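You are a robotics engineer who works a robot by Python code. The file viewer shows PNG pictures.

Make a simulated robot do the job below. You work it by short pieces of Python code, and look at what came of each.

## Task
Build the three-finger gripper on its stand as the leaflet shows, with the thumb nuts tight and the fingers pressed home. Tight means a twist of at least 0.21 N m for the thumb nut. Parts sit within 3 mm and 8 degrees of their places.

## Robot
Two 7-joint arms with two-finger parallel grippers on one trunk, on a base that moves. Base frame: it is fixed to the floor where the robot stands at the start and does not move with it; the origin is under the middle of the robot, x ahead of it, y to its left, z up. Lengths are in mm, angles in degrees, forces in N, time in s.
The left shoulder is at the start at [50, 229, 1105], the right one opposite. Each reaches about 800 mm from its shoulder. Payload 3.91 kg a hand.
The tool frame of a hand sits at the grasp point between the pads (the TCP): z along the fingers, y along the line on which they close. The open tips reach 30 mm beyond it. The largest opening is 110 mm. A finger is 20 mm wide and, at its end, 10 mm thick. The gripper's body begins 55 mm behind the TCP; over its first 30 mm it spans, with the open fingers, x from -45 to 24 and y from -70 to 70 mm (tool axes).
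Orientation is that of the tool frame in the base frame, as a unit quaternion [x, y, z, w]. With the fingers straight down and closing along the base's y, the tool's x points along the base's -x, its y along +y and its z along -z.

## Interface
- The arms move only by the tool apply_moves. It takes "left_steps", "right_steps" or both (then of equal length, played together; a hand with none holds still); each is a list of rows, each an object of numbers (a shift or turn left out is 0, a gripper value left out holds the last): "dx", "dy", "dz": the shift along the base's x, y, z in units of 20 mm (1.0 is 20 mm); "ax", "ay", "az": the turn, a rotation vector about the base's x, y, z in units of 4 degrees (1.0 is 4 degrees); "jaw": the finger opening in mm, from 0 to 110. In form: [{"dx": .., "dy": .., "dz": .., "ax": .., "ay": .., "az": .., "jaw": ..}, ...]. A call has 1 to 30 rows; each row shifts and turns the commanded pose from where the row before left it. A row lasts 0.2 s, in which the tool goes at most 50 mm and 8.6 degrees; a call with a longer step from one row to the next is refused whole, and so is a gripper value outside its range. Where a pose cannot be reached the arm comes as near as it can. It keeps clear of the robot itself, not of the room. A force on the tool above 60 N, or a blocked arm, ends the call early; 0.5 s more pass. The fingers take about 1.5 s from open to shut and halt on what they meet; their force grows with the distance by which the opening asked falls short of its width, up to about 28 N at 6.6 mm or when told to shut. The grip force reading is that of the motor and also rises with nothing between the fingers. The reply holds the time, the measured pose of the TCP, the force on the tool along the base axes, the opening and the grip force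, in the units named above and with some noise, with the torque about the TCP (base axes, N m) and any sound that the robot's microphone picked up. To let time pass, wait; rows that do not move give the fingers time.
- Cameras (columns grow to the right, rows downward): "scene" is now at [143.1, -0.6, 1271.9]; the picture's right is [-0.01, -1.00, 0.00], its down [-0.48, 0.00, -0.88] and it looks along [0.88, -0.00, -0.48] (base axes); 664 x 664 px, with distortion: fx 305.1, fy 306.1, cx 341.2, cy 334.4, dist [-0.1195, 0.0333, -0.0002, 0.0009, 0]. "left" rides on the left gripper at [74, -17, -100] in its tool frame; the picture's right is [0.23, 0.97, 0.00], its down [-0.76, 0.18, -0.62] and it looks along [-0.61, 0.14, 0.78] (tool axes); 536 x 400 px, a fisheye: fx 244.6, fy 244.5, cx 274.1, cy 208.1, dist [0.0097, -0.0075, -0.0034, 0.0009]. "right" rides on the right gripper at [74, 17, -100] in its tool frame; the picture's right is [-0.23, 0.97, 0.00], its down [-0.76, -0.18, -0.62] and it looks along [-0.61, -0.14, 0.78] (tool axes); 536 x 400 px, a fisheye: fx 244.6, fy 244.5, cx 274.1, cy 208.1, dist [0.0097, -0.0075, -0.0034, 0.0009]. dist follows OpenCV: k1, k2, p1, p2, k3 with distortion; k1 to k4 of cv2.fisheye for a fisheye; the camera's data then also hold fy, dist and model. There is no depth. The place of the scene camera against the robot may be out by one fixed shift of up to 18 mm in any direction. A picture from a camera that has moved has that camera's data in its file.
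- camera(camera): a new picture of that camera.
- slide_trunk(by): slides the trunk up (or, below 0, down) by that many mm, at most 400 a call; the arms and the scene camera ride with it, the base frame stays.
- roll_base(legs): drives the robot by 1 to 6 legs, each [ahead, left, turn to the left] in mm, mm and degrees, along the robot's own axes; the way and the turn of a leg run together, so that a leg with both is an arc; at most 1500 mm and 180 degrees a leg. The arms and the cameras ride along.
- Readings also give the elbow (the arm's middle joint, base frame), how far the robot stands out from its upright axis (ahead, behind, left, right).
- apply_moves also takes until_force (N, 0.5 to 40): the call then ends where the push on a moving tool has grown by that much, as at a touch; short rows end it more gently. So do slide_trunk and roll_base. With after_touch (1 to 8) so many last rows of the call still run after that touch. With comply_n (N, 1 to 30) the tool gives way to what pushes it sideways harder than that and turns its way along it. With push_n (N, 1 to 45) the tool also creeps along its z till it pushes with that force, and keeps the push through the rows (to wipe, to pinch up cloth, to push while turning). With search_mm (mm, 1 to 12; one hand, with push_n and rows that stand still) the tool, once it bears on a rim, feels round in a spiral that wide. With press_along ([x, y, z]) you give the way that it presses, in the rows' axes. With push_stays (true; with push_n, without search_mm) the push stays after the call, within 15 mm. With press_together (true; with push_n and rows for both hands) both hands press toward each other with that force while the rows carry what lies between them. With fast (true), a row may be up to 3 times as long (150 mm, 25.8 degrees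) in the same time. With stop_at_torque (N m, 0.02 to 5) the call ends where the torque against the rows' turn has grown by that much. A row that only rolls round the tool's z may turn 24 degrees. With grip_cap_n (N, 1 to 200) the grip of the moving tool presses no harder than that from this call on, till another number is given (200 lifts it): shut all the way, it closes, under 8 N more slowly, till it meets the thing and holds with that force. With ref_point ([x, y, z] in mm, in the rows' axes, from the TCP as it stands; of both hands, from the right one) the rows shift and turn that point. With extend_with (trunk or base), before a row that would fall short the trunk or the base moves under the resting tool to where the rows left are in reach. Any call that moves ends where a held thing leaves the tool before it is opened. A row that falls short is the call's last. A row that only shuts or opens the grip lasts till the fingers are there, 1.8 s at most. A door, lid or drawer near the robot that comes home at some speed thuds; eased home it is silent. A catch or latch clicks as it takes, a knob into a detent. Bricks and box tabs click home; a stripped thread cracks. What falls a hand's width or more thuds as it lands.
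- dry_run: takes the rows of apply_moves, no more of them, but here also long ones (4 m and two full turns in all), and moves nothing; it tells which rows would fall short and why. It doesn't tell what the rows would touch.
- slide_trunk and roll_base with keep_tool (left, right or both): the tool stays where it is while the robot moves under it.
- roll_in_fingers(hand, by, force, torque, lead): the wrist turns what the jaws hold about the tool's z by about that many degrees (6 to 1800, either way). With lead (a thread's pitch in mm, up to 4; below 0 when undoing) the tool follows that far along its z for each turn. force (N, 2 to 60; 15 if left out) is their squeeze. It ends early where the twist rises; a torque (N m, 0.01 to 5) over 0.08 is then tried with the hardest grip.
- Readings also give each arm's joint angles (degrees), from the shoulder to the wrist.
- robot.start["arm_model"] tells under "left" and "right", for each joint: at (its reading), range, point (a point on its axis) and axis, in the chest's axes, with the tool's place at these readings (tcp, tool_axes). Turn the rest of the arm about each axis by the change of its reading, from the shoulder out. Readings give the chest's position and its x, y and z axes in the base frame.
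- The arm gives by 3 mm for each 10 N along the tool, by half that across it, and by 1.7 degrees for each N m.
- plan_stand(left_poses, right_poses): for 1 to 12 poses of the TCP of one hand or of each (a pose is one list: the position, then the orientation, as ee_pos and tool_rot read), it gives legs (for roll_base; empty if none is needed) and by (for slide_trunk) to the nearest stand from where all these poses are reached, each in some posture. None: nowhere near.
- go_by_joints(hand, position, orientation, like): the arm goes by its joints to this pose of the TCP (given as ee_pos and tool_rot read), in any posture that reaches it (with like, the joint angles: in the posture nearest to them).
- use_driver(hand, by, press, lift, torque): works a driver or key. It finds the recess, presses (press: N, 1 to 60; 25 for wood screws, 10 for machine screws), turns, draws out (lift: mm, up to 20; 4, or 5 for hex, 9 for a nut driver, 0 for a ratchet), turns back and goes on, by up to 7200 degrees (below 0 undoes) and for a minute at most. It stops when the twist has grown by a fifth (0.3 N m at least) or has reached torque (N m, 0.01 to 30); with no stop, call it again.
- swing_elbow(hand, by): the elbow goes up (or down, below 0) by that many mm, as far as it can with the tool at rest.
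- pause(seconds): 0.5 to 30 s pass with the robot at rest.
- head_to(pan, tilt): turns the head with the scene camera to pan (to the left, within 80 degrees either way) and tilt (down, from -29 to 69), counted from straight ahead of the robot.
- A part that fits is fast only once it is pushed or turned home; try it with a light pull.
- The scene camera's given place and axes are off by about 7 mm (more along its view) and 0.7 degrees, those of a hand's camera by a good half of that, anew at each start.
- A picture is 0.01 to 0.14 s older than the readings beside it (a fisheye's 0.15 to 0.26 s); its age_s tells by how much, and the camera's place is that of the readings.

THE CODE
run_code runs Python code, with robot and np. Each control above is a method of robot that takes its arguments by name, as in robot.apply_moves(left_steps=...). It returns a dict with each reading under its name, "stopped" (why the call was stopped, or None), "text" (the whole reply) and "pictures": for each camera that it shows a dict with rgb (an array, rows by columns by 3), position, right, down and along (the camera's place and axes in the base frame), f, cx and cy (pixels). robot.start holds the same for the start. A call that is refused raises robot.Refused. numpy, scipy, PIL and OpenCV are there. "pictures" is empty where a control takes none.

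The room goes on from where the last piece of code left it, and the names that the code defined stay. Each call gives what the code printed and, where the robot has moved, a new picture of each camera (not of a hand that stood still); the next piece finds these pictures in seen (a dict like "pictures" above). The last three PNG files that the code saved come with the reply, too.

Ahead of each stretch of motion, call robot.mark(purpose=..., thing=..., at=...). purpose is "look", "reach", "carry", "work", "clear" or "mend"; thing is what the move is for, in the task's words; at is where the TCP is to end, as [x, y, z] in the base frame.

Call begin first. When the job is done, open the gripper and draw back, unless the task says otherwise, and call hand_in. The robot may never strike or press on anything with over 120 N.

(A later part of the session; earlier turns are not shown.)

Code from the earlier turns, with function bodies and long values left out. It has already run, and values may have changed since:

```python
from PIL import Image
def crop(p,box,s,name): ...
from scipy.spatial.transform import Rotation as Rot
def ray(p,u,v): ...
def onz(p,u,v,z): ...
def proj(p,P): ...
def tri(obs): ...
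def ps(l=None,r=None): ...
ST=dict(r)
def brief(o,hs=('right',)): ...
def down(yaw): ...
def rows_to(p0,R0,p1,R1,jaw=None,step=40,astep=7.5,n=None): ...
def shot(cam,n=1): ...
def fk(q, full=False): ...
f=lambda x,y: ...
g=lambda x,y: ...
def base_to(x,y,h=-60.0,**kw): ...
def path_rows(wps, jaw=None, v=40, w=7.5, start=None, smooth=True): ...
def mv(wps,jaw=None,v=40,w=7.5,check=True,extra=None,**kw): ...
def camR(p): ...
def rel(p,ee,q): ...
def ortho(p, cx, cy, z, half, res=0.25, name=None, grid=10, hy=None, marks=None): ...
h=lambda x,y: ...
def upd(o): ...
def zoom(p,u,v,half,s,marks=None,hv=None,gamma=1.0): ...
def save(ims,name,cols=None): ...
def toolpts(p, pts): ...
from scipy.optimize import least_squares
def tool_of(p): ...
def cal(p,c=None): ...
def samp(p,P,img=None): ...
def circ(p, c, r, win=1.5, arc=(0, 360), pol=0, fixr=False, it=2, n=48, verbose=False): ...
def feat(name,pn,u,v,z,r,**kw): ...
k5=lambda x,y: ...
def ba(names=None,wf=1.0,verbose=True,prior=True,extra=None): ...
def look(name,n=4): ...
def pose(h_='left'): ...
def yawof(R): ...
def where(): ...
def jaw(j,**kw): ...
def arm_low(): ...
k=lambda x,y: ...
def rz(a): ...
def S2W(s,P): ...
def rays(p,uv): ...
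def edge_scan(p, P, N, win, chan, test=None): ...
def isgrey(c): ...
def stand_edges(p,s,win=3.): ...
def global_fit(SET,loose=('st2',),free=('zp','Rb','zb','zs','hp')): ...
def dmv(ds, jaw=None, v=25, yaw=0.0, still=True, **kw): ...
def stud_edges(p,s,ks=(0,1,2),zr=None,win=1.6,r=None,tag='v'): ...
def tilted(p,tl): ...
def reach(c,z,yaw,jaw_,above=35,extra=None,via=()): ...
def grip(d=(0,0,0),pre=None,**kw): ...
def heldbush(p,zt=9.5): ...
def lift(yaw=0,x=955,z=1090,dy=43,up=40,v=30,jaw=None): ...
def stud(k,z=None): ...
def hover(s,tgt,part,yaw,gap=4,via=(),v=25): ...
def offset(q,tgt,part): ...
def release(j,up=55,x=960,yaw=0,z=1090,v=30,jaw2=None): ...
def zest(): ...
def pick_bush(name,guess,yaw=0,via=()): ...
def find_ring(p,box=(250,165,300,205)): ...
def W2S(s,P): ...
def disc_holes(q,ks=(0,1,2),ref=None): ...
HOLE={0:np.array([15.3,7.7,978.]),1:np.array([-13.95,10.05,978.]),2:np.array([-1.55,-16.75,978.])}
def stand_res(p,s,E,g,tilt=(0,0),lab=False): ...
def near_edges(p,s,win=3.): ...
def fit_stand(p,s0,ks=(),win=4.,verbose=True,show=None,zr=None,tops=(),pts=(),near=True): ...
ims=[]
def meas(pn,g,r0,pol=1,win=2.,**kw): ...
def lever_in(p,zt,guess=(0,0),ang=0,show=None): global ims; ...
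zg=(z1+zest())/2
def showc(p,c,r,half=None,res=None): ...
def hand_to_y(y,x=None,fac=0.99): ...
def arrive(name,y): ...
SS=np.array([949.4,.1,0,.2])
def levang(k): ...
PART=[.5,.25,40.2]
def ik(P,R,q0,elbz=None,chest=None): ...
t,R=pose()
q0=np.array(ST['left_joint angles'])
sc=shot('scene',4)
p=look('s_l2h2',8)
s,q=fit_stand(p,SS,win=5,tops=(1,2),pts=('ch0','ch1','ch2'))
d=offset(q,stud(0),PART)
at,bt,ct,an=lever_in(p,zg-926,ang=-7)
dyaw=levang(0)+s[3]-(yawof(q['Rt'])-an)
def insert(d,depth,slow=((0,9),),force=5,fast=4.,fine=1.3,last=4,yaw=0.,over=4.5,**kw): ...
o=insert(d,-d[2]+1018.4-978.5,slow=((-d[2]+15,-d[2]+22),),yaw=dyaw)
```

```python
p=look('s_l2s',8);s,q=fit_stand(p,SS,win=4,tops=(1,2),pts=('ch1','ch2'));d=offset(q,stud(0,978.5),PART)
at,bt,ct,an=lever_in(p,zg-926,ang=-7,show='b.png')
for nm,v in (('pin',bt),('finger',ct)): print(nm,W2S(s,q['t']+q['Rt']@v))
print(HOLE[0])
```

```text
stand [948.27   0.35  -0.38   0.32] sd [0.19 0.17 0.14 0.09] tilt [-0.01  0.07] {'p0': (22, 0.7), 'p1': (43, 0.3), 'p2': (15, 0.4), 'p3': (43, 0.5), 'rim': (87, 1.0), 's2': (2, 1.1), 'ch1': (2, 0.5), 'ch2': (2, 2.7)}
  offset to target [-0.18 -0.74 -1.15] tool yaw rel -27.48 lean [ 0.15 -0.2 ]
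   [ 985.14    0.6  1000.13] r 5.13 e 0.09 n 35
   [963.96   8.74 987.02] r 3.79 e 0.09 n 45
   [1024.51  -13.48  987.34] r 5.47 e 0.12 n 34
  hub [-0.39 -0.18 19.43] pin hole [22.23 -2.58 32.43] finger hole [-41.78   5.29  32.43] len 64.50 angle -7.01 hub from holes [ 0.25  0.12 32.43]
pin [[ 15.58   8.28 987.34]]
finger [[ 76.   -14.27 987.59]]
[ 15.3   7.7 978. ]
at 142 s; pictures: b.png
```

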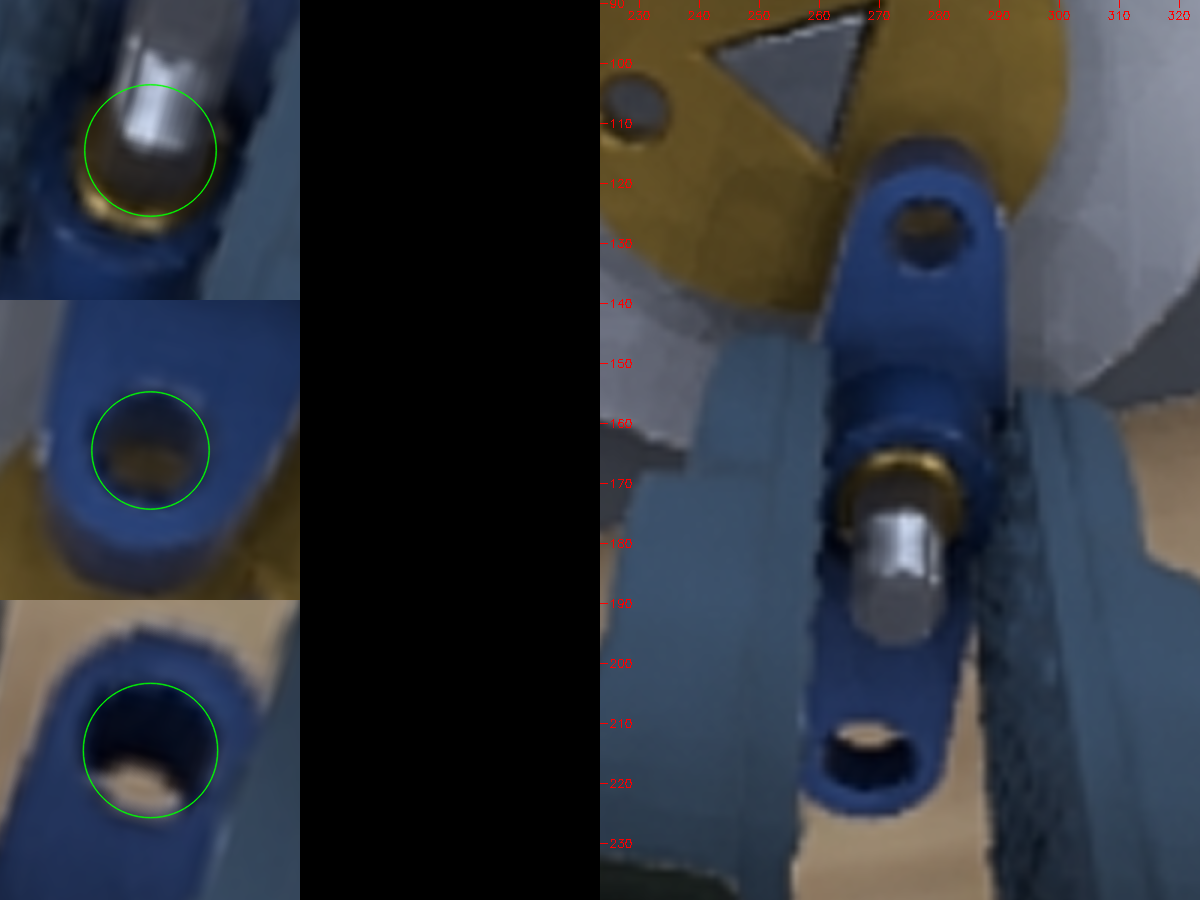

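```python
def release(j,up=55,x=960,yaw=0,z=1095,v=30,jaw2=None,pre=None,dy=43):
    t,R=pose();bx,by,bh=ST['robot x, y, heading']
    rows=([dict(dx=pre[0]/20,dy=pre[1]/20,dz=pre[2]/20,az=(pre[3] if len(pre)>3 else 0)/4)] if pre is not None else [])+[dict(jaw=float(j))]
    o=upd(robot.apply_moves(left_steps=rows))
    wps=[(t+[0,0,up],None),([x-215+bx,by+dy,z],down(yaw))]
    return mv(wps,v=v,jaw=jaw2,w=8.3)
robot.mark(purpose='clear',thing='lever',at=[960,40,1095])
release(32,up=38,x=960,yaw=104,pre=(-.1,-.6,0),dy=15)
o=upd(robot.pause(seconds=.5))
p=look('s_l2r',8);s,q=fit_stand(p,SS,win=5,tops=(1,2),pts=('ch1','ch2'),show='a.png')
def lever_on(q,k,show=None):
    global ims;ims=[];s=q['s']
    a=W2S(s,meas(q,S2W(s,HOLE[k]*[1,1,0]+[0,0,987.])[0],3.7))[0]
    f0=stud(k,987.)+rz(levang(k))@[42.2,0,0]
    b=W2S(s,meas(q,S2W(s,f0)[0],5.7,win=3))[0]
    print('  lever',k,'pin hole',a,'off',a[:2]-HOLE[k][:2],'finger hole',b,'len %.2f'%np.linalg.norm(a-b),'angle off %.2f'%((np.degrees(np.arctan2(*(b-a)[1::-1]))-levang(k)+180)%360-180))
    return a,b
lever_on(q,0);save(ims,'b.png')
```

```text
t 148.1 stopped None base [217.8, 26.1, -59.5]
 left pos [965.8, 39.3, 1094.5] z-axis [-0.   -0.01 -1.  ] yaw 104.1 F [-0.7, 0.3, 1.0] T [0.02, 0.01, -0.03] open 32.0 grip 0.1
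  joints [82.3, 86.1, -80.4, 68.1, -90.9, 91.5, -34.7] elbow [725.7, 221.5, 1277.8]
  > left joints allow a turn about the tool's z of: [130.0, -200.0]
  stand [948.38  -0.44   0.8    0.14] sd [0.28 0.28 0.29 0.12] tilt [0.02 0.04] {'p0': (5, 0.4), 'p1': (43, 0.5), 'p2': (50, 0.3), 'p3': (30, 0.2), 'rim': (91, 0.6), 's1': (2, 0.6), 's2': (2, 0.9), 'ch1': (2, 0.4), 'ch2': (2, 1.0)}
   [963.02   7.86 987.8 ] r 3.91 e 0.11 n 44
   [1023.84  -13.94  987.8 ] r 5.83 e 0.17 n 48
  lever 0 pin hole [ 14.66   8.26 987.  ] off [-0.64  0.56] finger hole [ 75.43 -13.68 987.  ] len 64.61 angle off 0.55
at 149 s; pictures: scene, left, a.png, b.png
```

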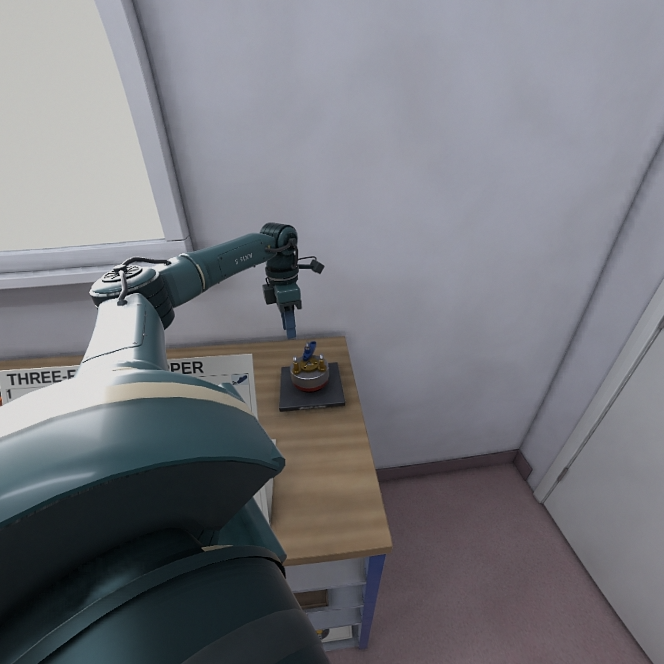

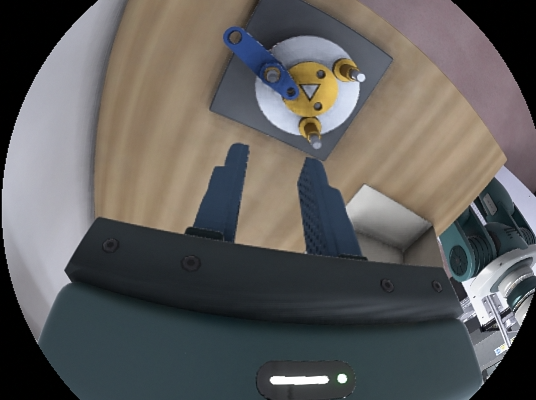

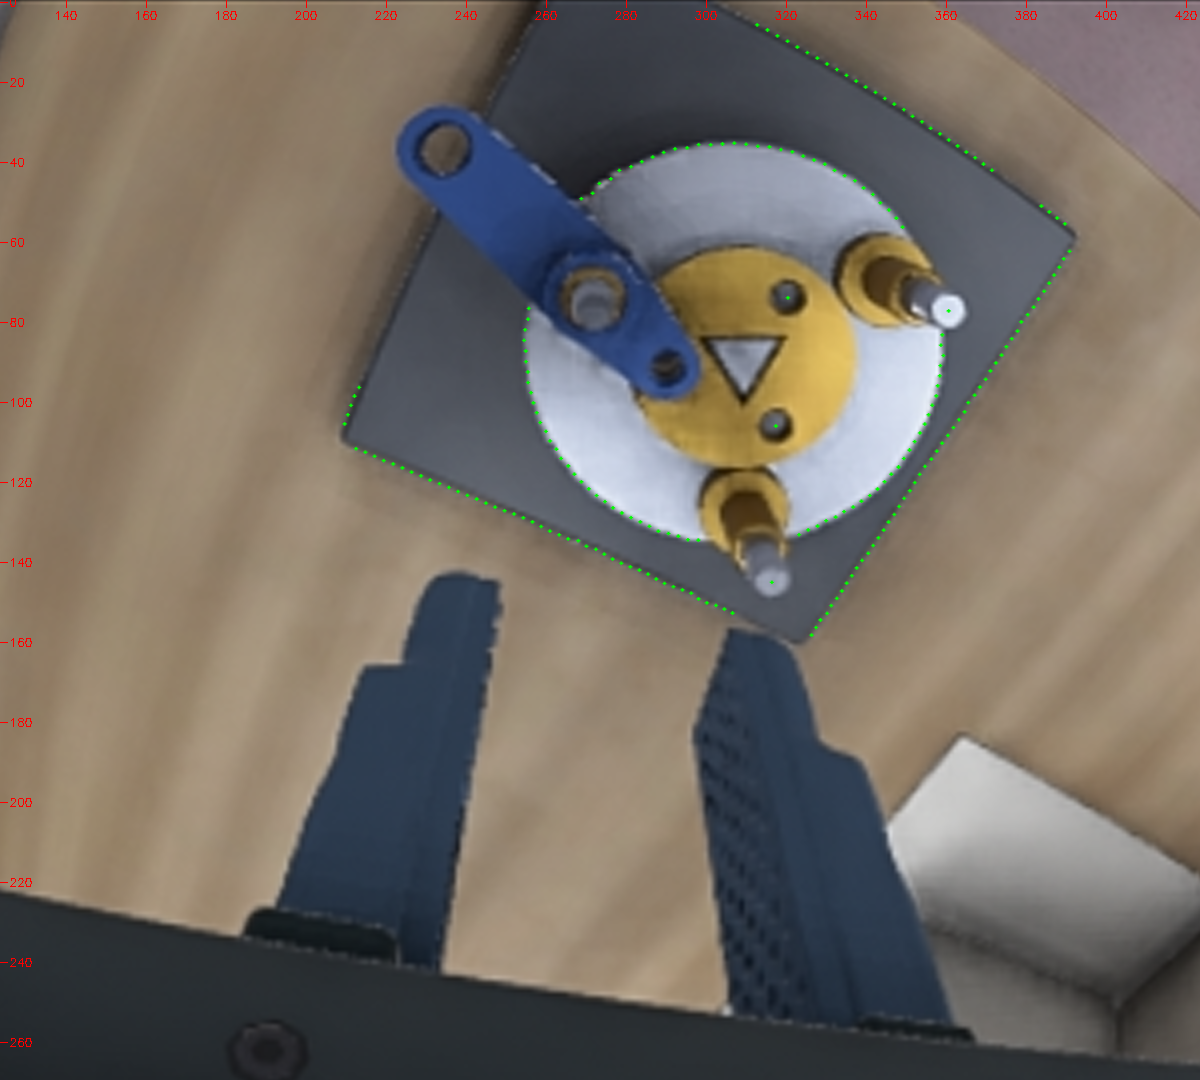

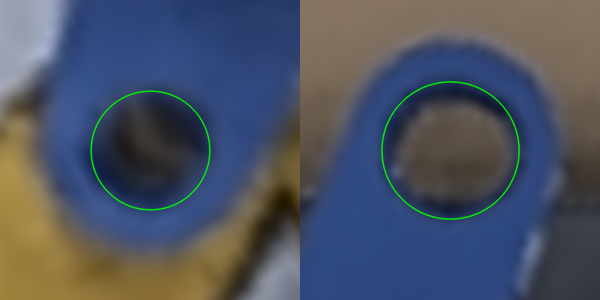

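```python
def find_lever(name,hub,ang):
    global ims;ims=[];p=look(name,6)
    a=meas(p,[hub[0],hub[1],926.5],6.2,win=4)
    u=rz(ang)@[1,0,0]
    b=meas(p,a+42*u-[0,0,12],5.7,win=2.5);c=meas(p,a-22*u-[0,0,12],3.7)
    an=np.degrees(np.arctan2(*(b-c)[1::-1]));print('  lever at',a,'angle %.1f len %.2f'%(an,np.linalg.norm(b-c)));return a,an
robot.mark(purpose='reach',thing='lever',at=[968,673,945.5])
hand_to_y(672)
o=upd(robot.pause(seconds=.5))
a,an=find_lever('l3a',(968,673),104)
assert abs(an-104)<3 and np.hypot(a[0]-968,a[1]-673)<6
reach(a,946,an,34)
p=look('l3g',6);z1=zest()
at,bt,ct,an=lever_in(p,z1-927,show='a.png')
```

```text
arm centre line to leaflet top edge 114 shoulder [ 441.08  100.47 1277.7 ] elbow [ 726.43  223.3  1275.59] wrist [ 965.59   41.21 1283.51]
t 152.5 stopped None base [203.8, 664.3, -59.4]
 left pos [952.0, 674.9, 1095.2] z-axis [-0.   -0.01 -1.  ] yaw 104.1 F [0.3, 0.5, 0.1] T [-0.01, -0.01, 0.01] open 32.0 grip 0.0
  joints [82.3, 86.1, -80.4, 68.1, -90.9, 91.5, -34.7] elbow [713.4, 862.2, 1275.5]
   [968.88 675.33 926.5 ] r 6.22 e 0.09 n 48
   [958.78 716.27 914.5 ] r 5.66 e 0.09 n 48
   [973.78 654.17 914.5 ] r 3.88 e 0.17 n 48
  lever at [968.88 675.33 926.5 ] angle 103.6 len 63.89
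t 154.7 stopped None base [203.7, 664.5, -59.4]
 left pos [968.3, 672.4, 945.0] z-axis [ 0.    0.01 -1.  ] yaw 103.5 F [0.1, 0.1, -0.2] T [0.0, -0.03, 0.0] open 33.7 grip 0.1
  joints [64.4, 76.5, -87.0, 53.5, -81.7, 68.9, -41.7] elbow [727.0, 817.2, 1237.9]
  > left joints allow a turn about the tool's z of: [130.0, -210.0]
   [968.62 674.71 926.76] r 6.24 e 0.09 n 48
   [973.74 653.23 913.7 ] r 3.57 e 0.09 n 48
   [958.72 715.83 913.86] r 5.23 e 0.14 n 47
  hub [-1.31 -0.84 17.76] pin hole [20.81 -0.73 30.76] finger hole [-43.57  -0.82  30.76] len 64.38 angle 0.08 hub from holes [-1.31 -0.76 30.76]
at 155 s; pictures: scene, right, left, a.png
```

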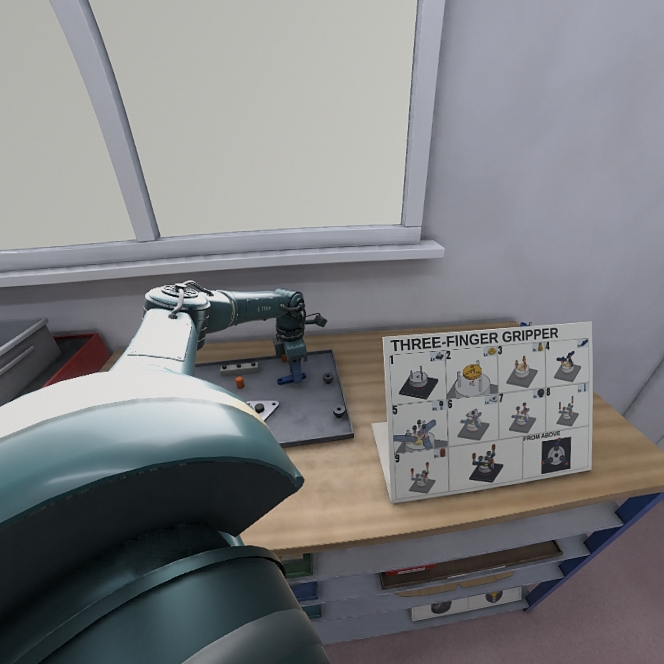

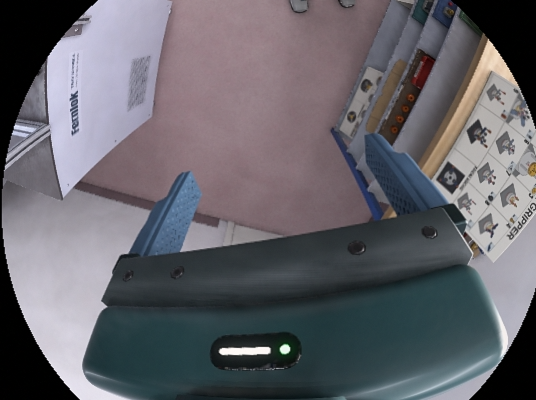

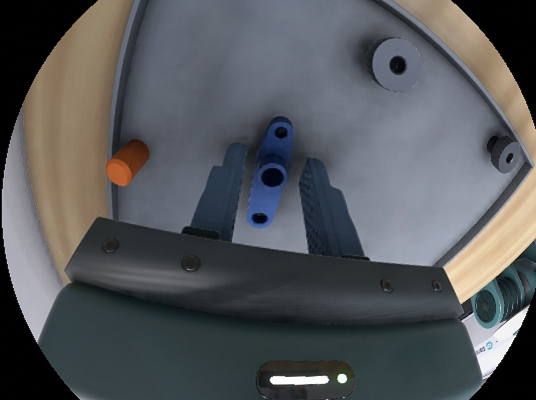

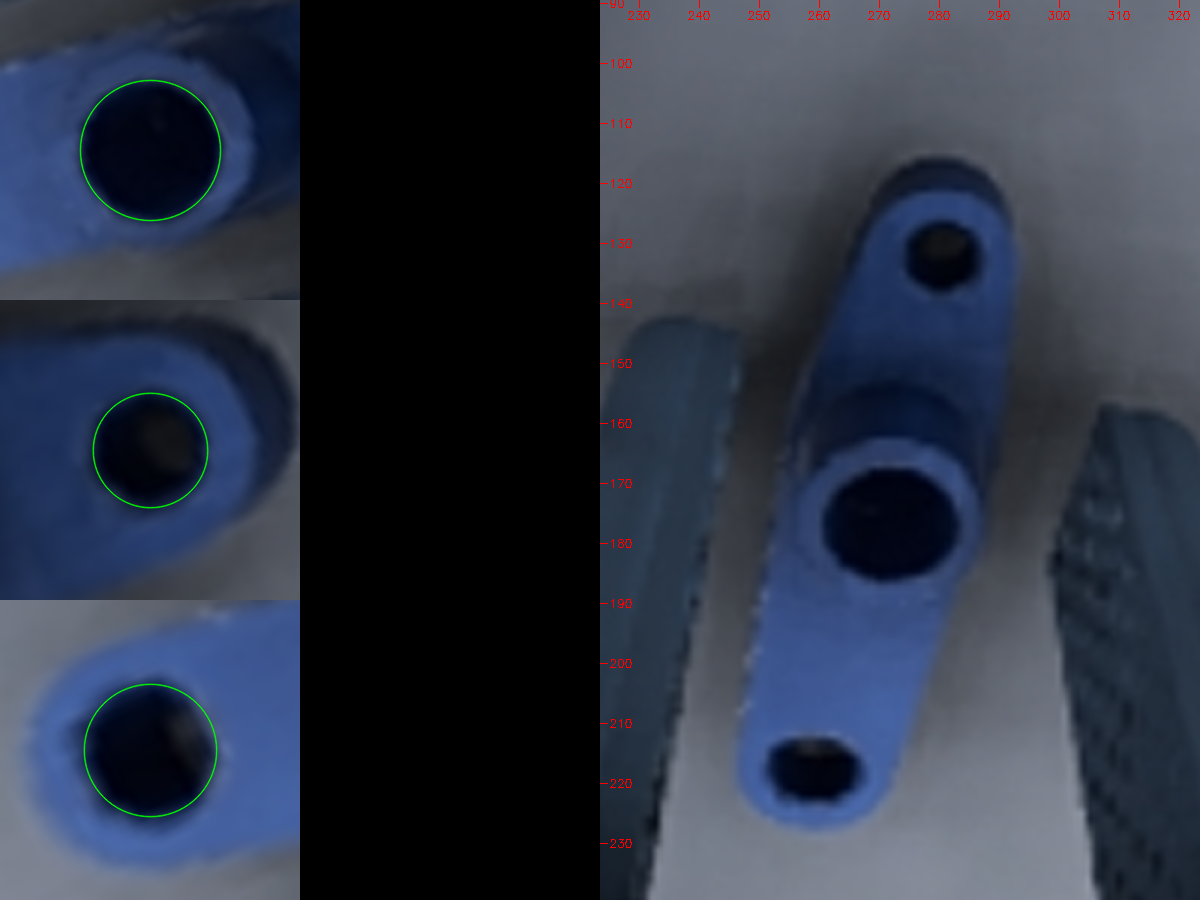

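```python
grip(p['Rt']@[at[0],at[1],0]*[1,1,0]+[0,0,1.5],pre=28);zg=(z1+1.5+zest())/2;print(zg)
assert 15.5<ST['left_opening']<18
robot.mark(purpose='carry',thing='lever',at=[931,31,1020])
o=lift(x=945,yaw=101,dy=43,up=35,z=1095)
at,bt,ct,an=lever_in(look('l3i',6),zg-927.3,show='a.png')
arm_low()
```

```text
t 155.4 stopped None base [203.8, 664.5, -59.4]
 left pos [968.6, 674.9, 947.1] z-axis [ 0.    0.01 -1.  ] yaw 103.5 F [0.2, -0.7, 0.6] T [0.03, 0.01, -0.01] open 16.9 grip 27.9
  joints [64.6, 76.9, -86.9, 53.8, -81.8, 69.1, -41.8] elbow [723.0, 818.0, 1240.9]
  > left joints allow a turn about the tool's z of: [130.0, -210.0]
946.6900017836474
t 157.3 stopped None base [203.8, 664.5, -59.4]
 left pos [936.8, 707.8, 1095.7] z-axis [ 0. -0. -1.] yaw 101.3 F [0.3, -0.1, -0.8] T [0.0, 0.01, 0.04] open 16.9 grip 28.2
  joints [76.1, 93.2, -75.8, 74.9, -89.2, 90.2, -37.5] elbow [695.7, 890.7, 1285.1]
  > left joints allow a turn about the tool's z of: [130.0, -210.0]
   [ 934.76  707.3  1076.22] r 6.15 e 0.11 n 42
   [ 939.07  685.43 1063.31] r 3.89 e 0.09 n 48
   [ 926.34  748.28 1063.05] r 5.47 e 0.10 n 24
  hub [ 0.83 -0.21 19.39] pin hole [23.07 -0.13 32.39] finger hole [-41.06  -0.07  32.39] len 64.13 angle -0.05 hub from holes [ 1.04 -0.11 32.39]
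  arm centre line to leaflet top edge 121 shoulder [ 428.02  735.99 1278.58] elbow [ 697.1   891.26 1282.79] wrist [ 935.92  708.55 1285.69]
at 157 s; pictures: scene, left, a.png
```

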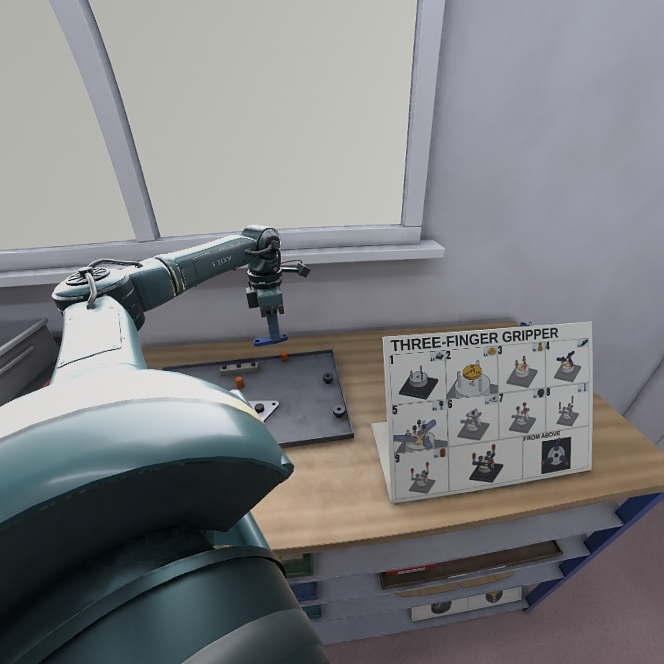

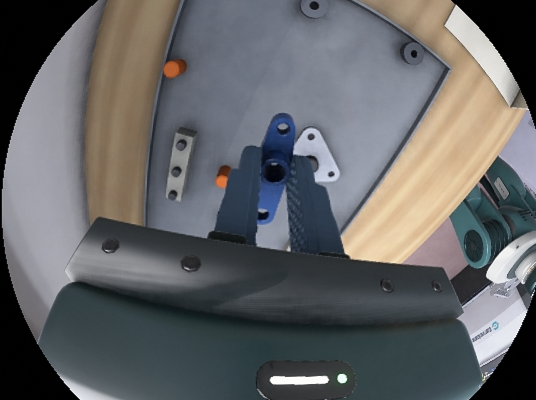

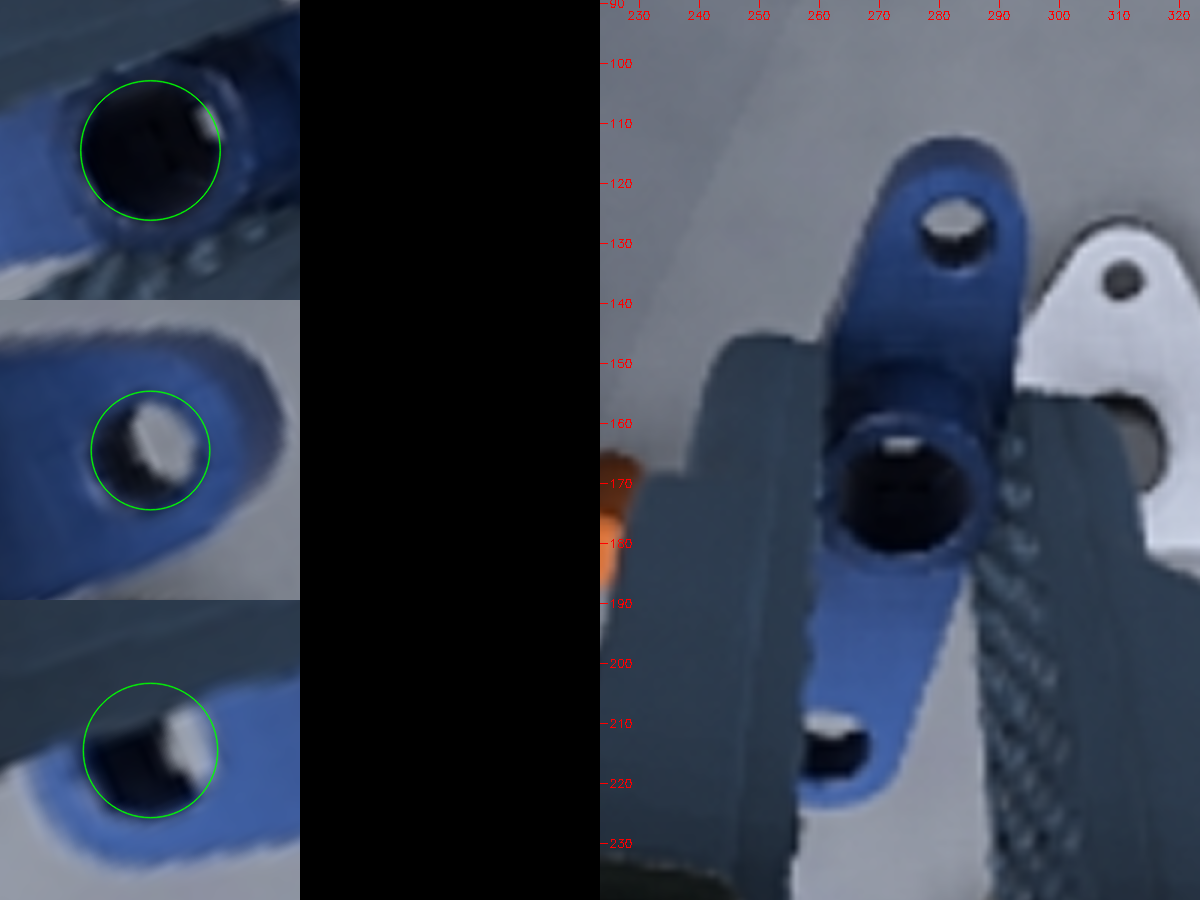

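```python
PART=[.95,-.1,41.6]
p=arrive('s_l3',33)
at,bt,ct,an=lever_in(p,19.4)
hover(SS,stud(1),PART,levang(1)+.2+an)
p=look('s_l3h',8);s,q=fit_stand(p,SS,win=6,tops=(2,0),pts=('ch1','ch2'),show='a.png');d=offset(q,stud(1),PART)
at,bt,ct,an=lever_in(p,19.4)
disc_holes(q,(1,2),ref=HOLE)
dyaw=levang(1)+s[3]-(yawof(q['Rt'])-an);print('dyaw',dyaw)
lever_on(q,0)
```

```text
arm centre line to leaflet top edge 121 shoulder [ 428.02  735.99 1278.58] elbow [ 697.1   891.26 1282.79] wrist [ 935.92  708.55 1285.69]
t 161.3 stopped None base [218.0, -6.6, -59.6]
 left pos [951.1, 34.0, 1095.9] z-axis [ 0. -0. -1.] yaw 101.0 F [0.6, 0.0, 0.3] T [0.02, -0.01, -0.02] open 16.9 grip 28.1
  joints [76.1, 93.3, -75.8, 75.0, -89.2, 90.2, -37.5] elbow [713.1, 222.9, 1283.9]
   [ 950.27   34.28 1075.77] r 6.19 e 0.11 n 48
   [ 955.34   12.87 1062.84] r 4.43 e 0.09 n 37
   [ 940.05   74.53 1062.63] r 4.35 e 0.28 n 36
  hub [ 0.5  -0.04 19.4 ] pin hole [22.44 -0.93 32.4 ] finger hole [-41.01   2.27  32.4 ] len 63.53 angle -2.89 hub from holes [ 0.65  0.17 32.4 ]
t 162.3 stopped None base [218.0, -6.9, -59.6]
 left pos [932.2, 30.1, 1063.6] z-axis [ 0. -0. -1.] yaw 98.2 F [0.5, -0.7, -0.1] T [-0.04, 0.02, -0.01] open 16.9 grip 28.2
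  joints [72.7, 95.5, -79.2, 81.0, -87.3, 83.7, -36.7] elbow [705.7, 228.5, 1283.9]
  > left joints allow a turn about the tool's z of: [130.0, -200.0]
  stand [949.09   1.06  -0.24   0.19] sd [0.22 0.2  0.21 0.09] tilt [-0.   -0.05] {'p0': (28, 0.5), 'p1': (26, 0.6), 'p2': (49, 0.4), 'p3': (19, 0.5), 'rim': (89, 0.5), 's2': (2, 0.6), 's0': (2, 0.7), 'ch1': (2, 3.3), 'ch2': (2, 3.0)}
  offset to target [-0.26  1.91 -4.08] tool yaw rel 98.00 lean [-0.   -0.13]
   [ 931.03   30.74 1044.47] r 6.20 e 0.09 n 48
   [ 934.88    8.63 1031.51] r 3.87 e 0.13 n 44
   [ 923.2    70.46 1031.38] r 4.89 e 0.25 n 37
  hub [ 0.52 -0.04 19.4 ] pin hole [22.93 -0.72 32.4 ] finger hole [-39.93   2.03  32.41] len 62.92 angle -2.51 hub from holes [ 1.34  0.22 32.4 ]
   hole 1 [-14.2    9.66 978.  ] vs [-0.25 -0.39  0.  ] 3.8 0.19 42
   hole 2 [ -1.39 -16.37 978.  ] vs [0.16 0.38 0.  ] 4.12 0.09 47
dyaw 0.3380957936710587
   [964.32  10.14 986.76] r 3.98 e 0.14 n 47
   [1024.27  -12.63  986.76] r 5.78 e 0.14 n 48
  lever 0 pin hole [ 15.26   9.02 987.  ] off [-0.04  1.32] finger hole [ 75.13 -13.93 987.  ] len 64.13 angle off -0.57
at 162 s; pictures: scene, right, left, a.png
```

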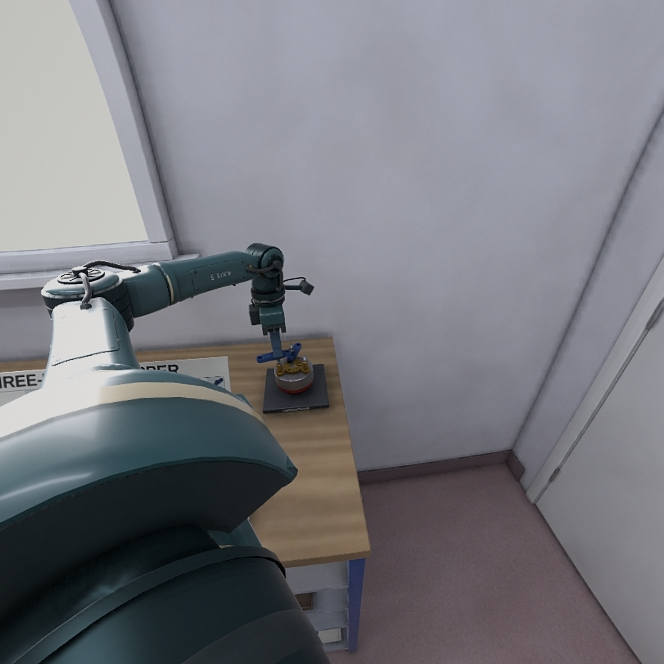

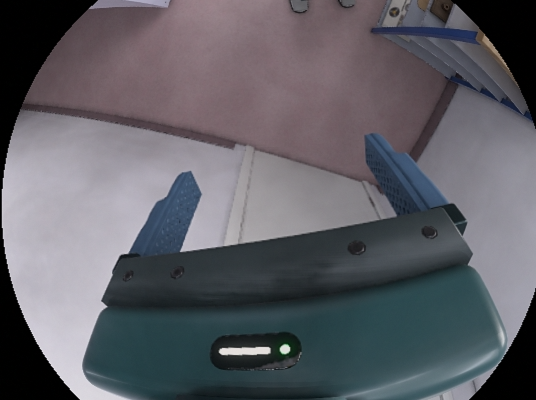

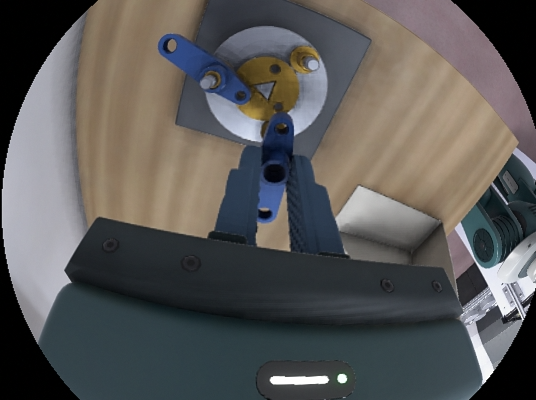

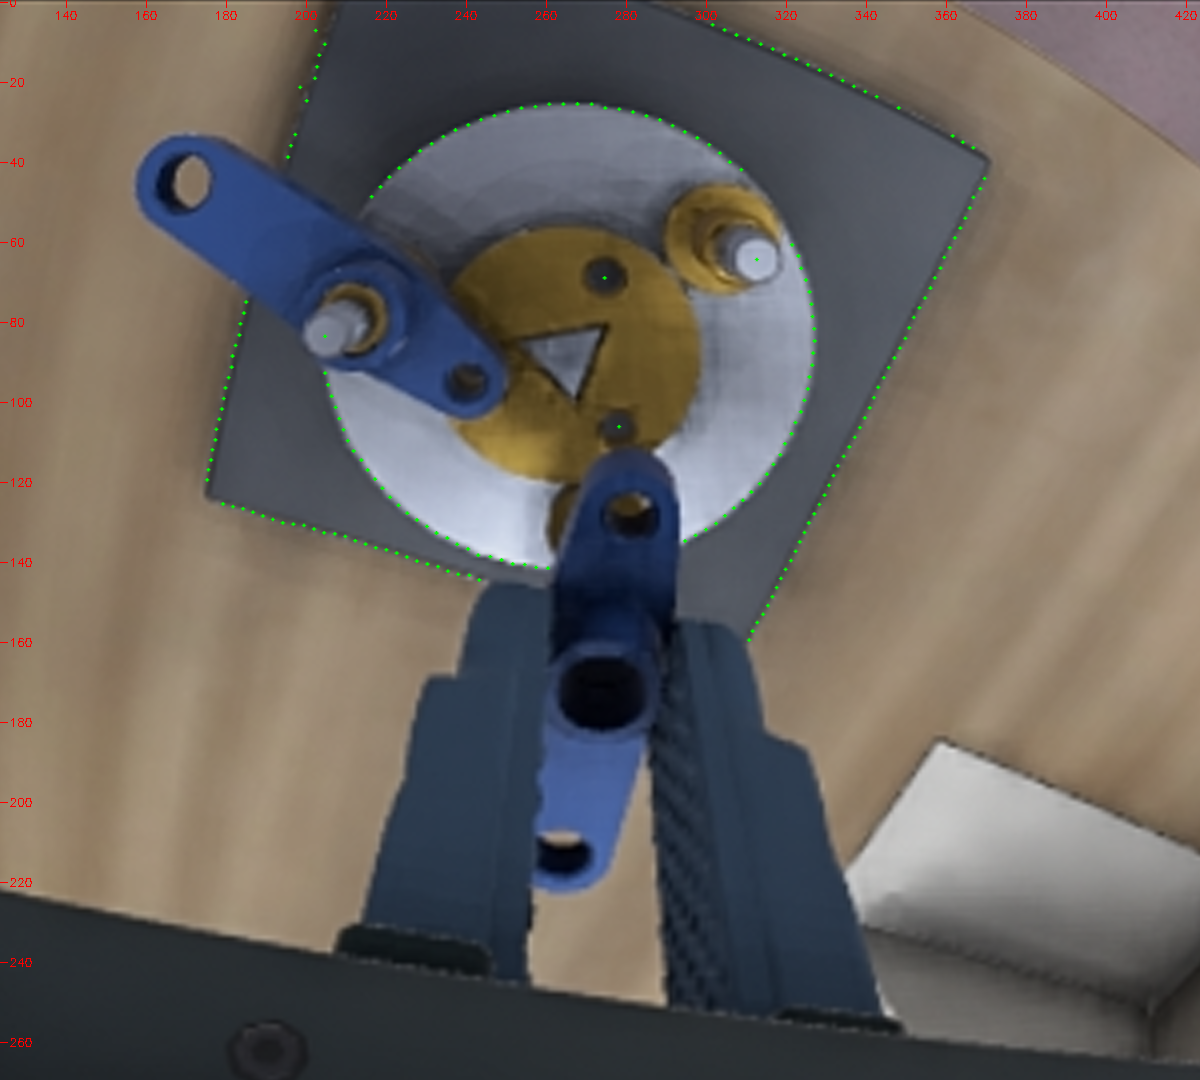

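```python
o=insert(d+[0,.2,0],-d[2]+1018.4-979,slow=((-d[2]+15,-d[2]+22),),yaw=dyaw)
p=look('s_l3s',8);s,q=fit_stand(p,SS,win=4,tops=(0,2),pts=('ch2',));d=offset(q,stud(1,979),PART)
at,bt,ct,an=lever_in(p,19.4,ang=-2,show='b.png')
for nm,v in (('pin',bt),('finger',ct)): print(nm,W2S(s,q['t']+q['Rt']@v))
print(HOLE[1])
```

```text
t 166.9 stopped stopped in row 21 (left hand): the force on the tool changed by as much as was asked; the commanded pose now lies on the row's line, as far along as the tool got base [218.0, -6.9, -59.6]
 left pos [932.6, 32.6, 1022.2] z-axis [ 0. -0. -1.] yaw 98.6 F [0.4, -3.0, 0.6] T [-0.01, -0.01, 0.05] open 16.9 grip 27.8
  joints [68.6, 94.5, -83.0, 79.7, -85.6, 75.9, -36.9] elbow [707.4, 225.8, 1283.3]
  > left joints allow a turn about the tool's z of: [130.0, -200.0]
  > stopped in row 21 (left hand): the force on the tool changed by as much as was asked; the commanded pose now lies on the row's line, as far along as the tool got
  went down 41.8 of 43.5 expected
  stand [949.87   1.3    0.47   0.15] sd [0.16 0.13 0.17 0.09] tilt [-0.01 -0.01] {'p0': (26, 0.5), 'p1': (20, 0.5), 'p2': (49, 0.4), 'p3': (18, 0.6), 'rim': (79, 0.4), 's0': (2, 0.6), 's2': (2, 1.3), 'ch2': (2, 2.6)}
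  offset to target [-0.21 -0.45 -0.62] tool yaw rel 98.57 lean [-0.05 -0.19]
   [ 932.28   34.24 1002.31] r 5.50 e 0.12 n 32
   [935.97  12.1  989.37] r 4.30 e 0.05 n 37
   [924.74  76.56 989.18] r 5.41 e 0.14 n 19
  hub [-0.26 -0.57 19.4 ] pin hole [22.15 -0.88 32.4 ] finger hole [-43.28   0.45  32.4 ] len 65.44 angle -1.16 hub from holes [-0.32 -0.42 32.4 ]
pin [[-13.85  10.81 988.89]]
finger [[-24.91  75.31 988.69]]
[-13.95  10.05 978.  ]
at 167 s; pictures: scene, left, b.png
```

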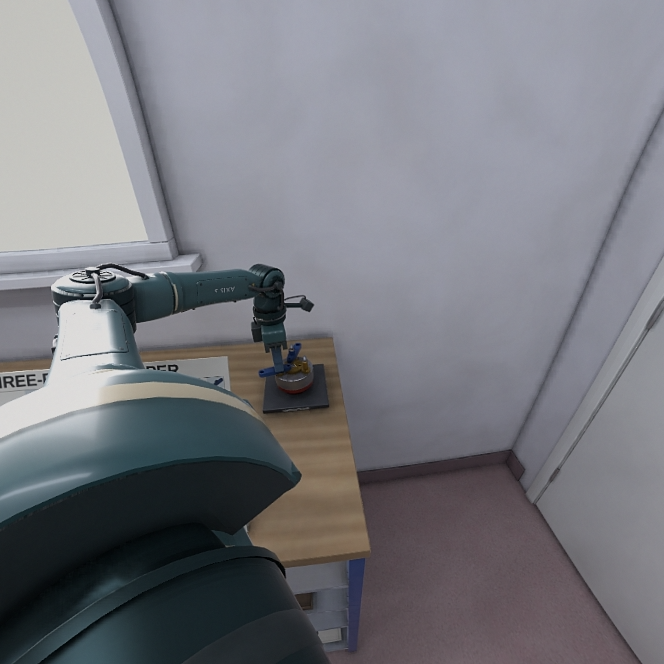

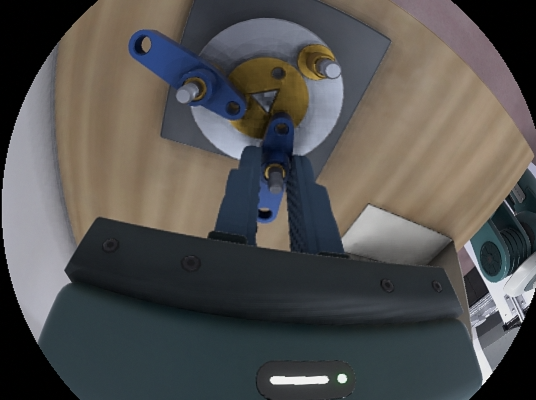

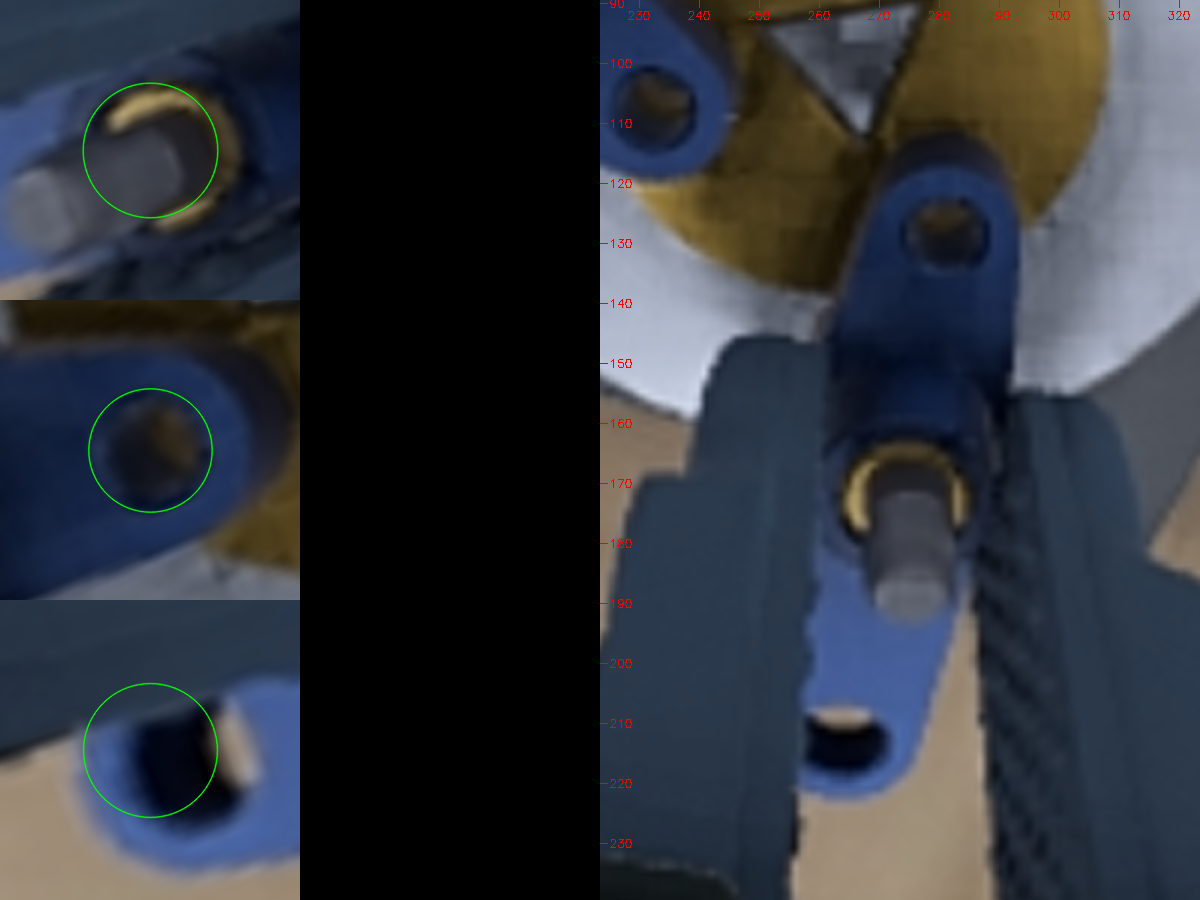

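```python
robot.mark(purpose='clear',thing='lever',at=[945,40,1095])
release(32,up=38,x=935,yaw=113,pre=(0,-.8,0),dy=43)
o=upd(robot.pause(seconds=.5))
p=look('s_l3r',8);s,q=fit_stand(p,SS,win=5,tops=(0,2),pts=('ch2',),show='b.png');lever_on(q,0);lever_on(q,1)
robot.mark(purpose='reach',thing='lever',at=[930.9,915,946.5])
hand_to_y(915)
reach([930.9,915],947,113.3,34)
p=look('l1g',6);z1=zest()
at,bt,ct,an=lever_in(p,z1-927.3,show='a.png')
```

```text
t 169.2 stopped None base [218.0, -6.9, -59.6]
 left pos [939.1, 34.9, 1094.9] z-axis [ 0.01  0.   -1.  ] yaw 112.7 F [0.4, -0.2, -0.2] T [-0.02, -0.01, -0.04] open 31.9 grip 0.0
  joints [72.6, 95.4, -73.4, 79.4, -88.6, 89.5, -23.5] elbow [708.8, 225.7, 1288.2]
  > left joints allow a turn about the tool's z of: [140.0, -190.0]
  stand [948.77  -0.15  -0.09   0.15] sd [0.39 0.33 0.29 0.12] tilt [-0.1   0.02] {'p0': (21, 0.3), 'p1': (39, 0.4), 'p2': (50, 0.3), 'p3': (29, 0.3), 'rim': (93, 0.4), 's2': (2, 0.9), 'ch2': (2, 1.7)}
   [963.95   8.59 986.91] r 4.22 e 0.08 n 44
   [1024.12  -13.74  986.91] r 5.94 e 0.14 n 48
  lever 0 pin hole [ 15.21   8.7  987.  ] off [-0.09  1.  ] finger hole [ 75.31 -13.78 987.  ] len 64.17 angle off -0.10
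   [934.47  10.72 986.91] r 4.04 e 0.09 n 48
   [922.21  72.69 986.91] r 5.94 e 0.28 n 42
  lever 1 pin hole [-14.27  10.92 987.  ] off [-0.32  0.87] finger hole [-26.37  72.91 987.  ] len 63.17 angle off 0.19
  arm centre line to leaflet top edge 124 shoulder [ 444.13   64.2  1277.7 ] elbow [ 707.9   228.1  1286.11] wrist [ 938.15   34.74 1284.03]
t 174.2 stopped None base [212.3, 864.3, -59.3]
 left pos [928.8, 912.0, 1096.0] z-axis [ 0. -0. -1.] yaw 112.8 F [0.5, 0.7, 0.1] T [0.0, -0.02, 0.01] open 31.9 grip 0.0
  joints [72.6, 95.4, -73.5, 79.4, -88.6, 89.5, -23.6] elbow [696.9, 1100.7, 1284.6]
t 176.1 stopped None base [212.3, 863.9, -59.3]
 left pos [931.5, 911.2, 947.8] z-axis [ 0.01  0.   -1.  ] yaw 113.3 F [-0.4, -0.3, 1.0] T [0.01, 0.0, 0.03] open 33.7 grip 0.0
  joints [58.7, 88.1, -85.3, 71.6, -82.4, 64.6, -25.5] elbow [714.0, 1073.5, 1265.8]
  > left joints allow a turn about the tool's z of: [140.0, -190.0]
   [931.35 909.82 927.23] r 7.15 e 0.35 n 34
   [940.51 891.4  914.16] r 4.29 e 0.21 n 32
   [912.24 947.98 914.34] r 4.78 e 0.27 n 31
  hub [ 1.19 -0.39 20.42] pin hole [21.77 -1.46 33.43] finger hole [-41.37   2.13  33.42] len 63.25 angle -3.26 hub from holes [ 0.09 -0.23 33.43]
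at 176 s; pictures: scene, right, left, b.png, a.png
```

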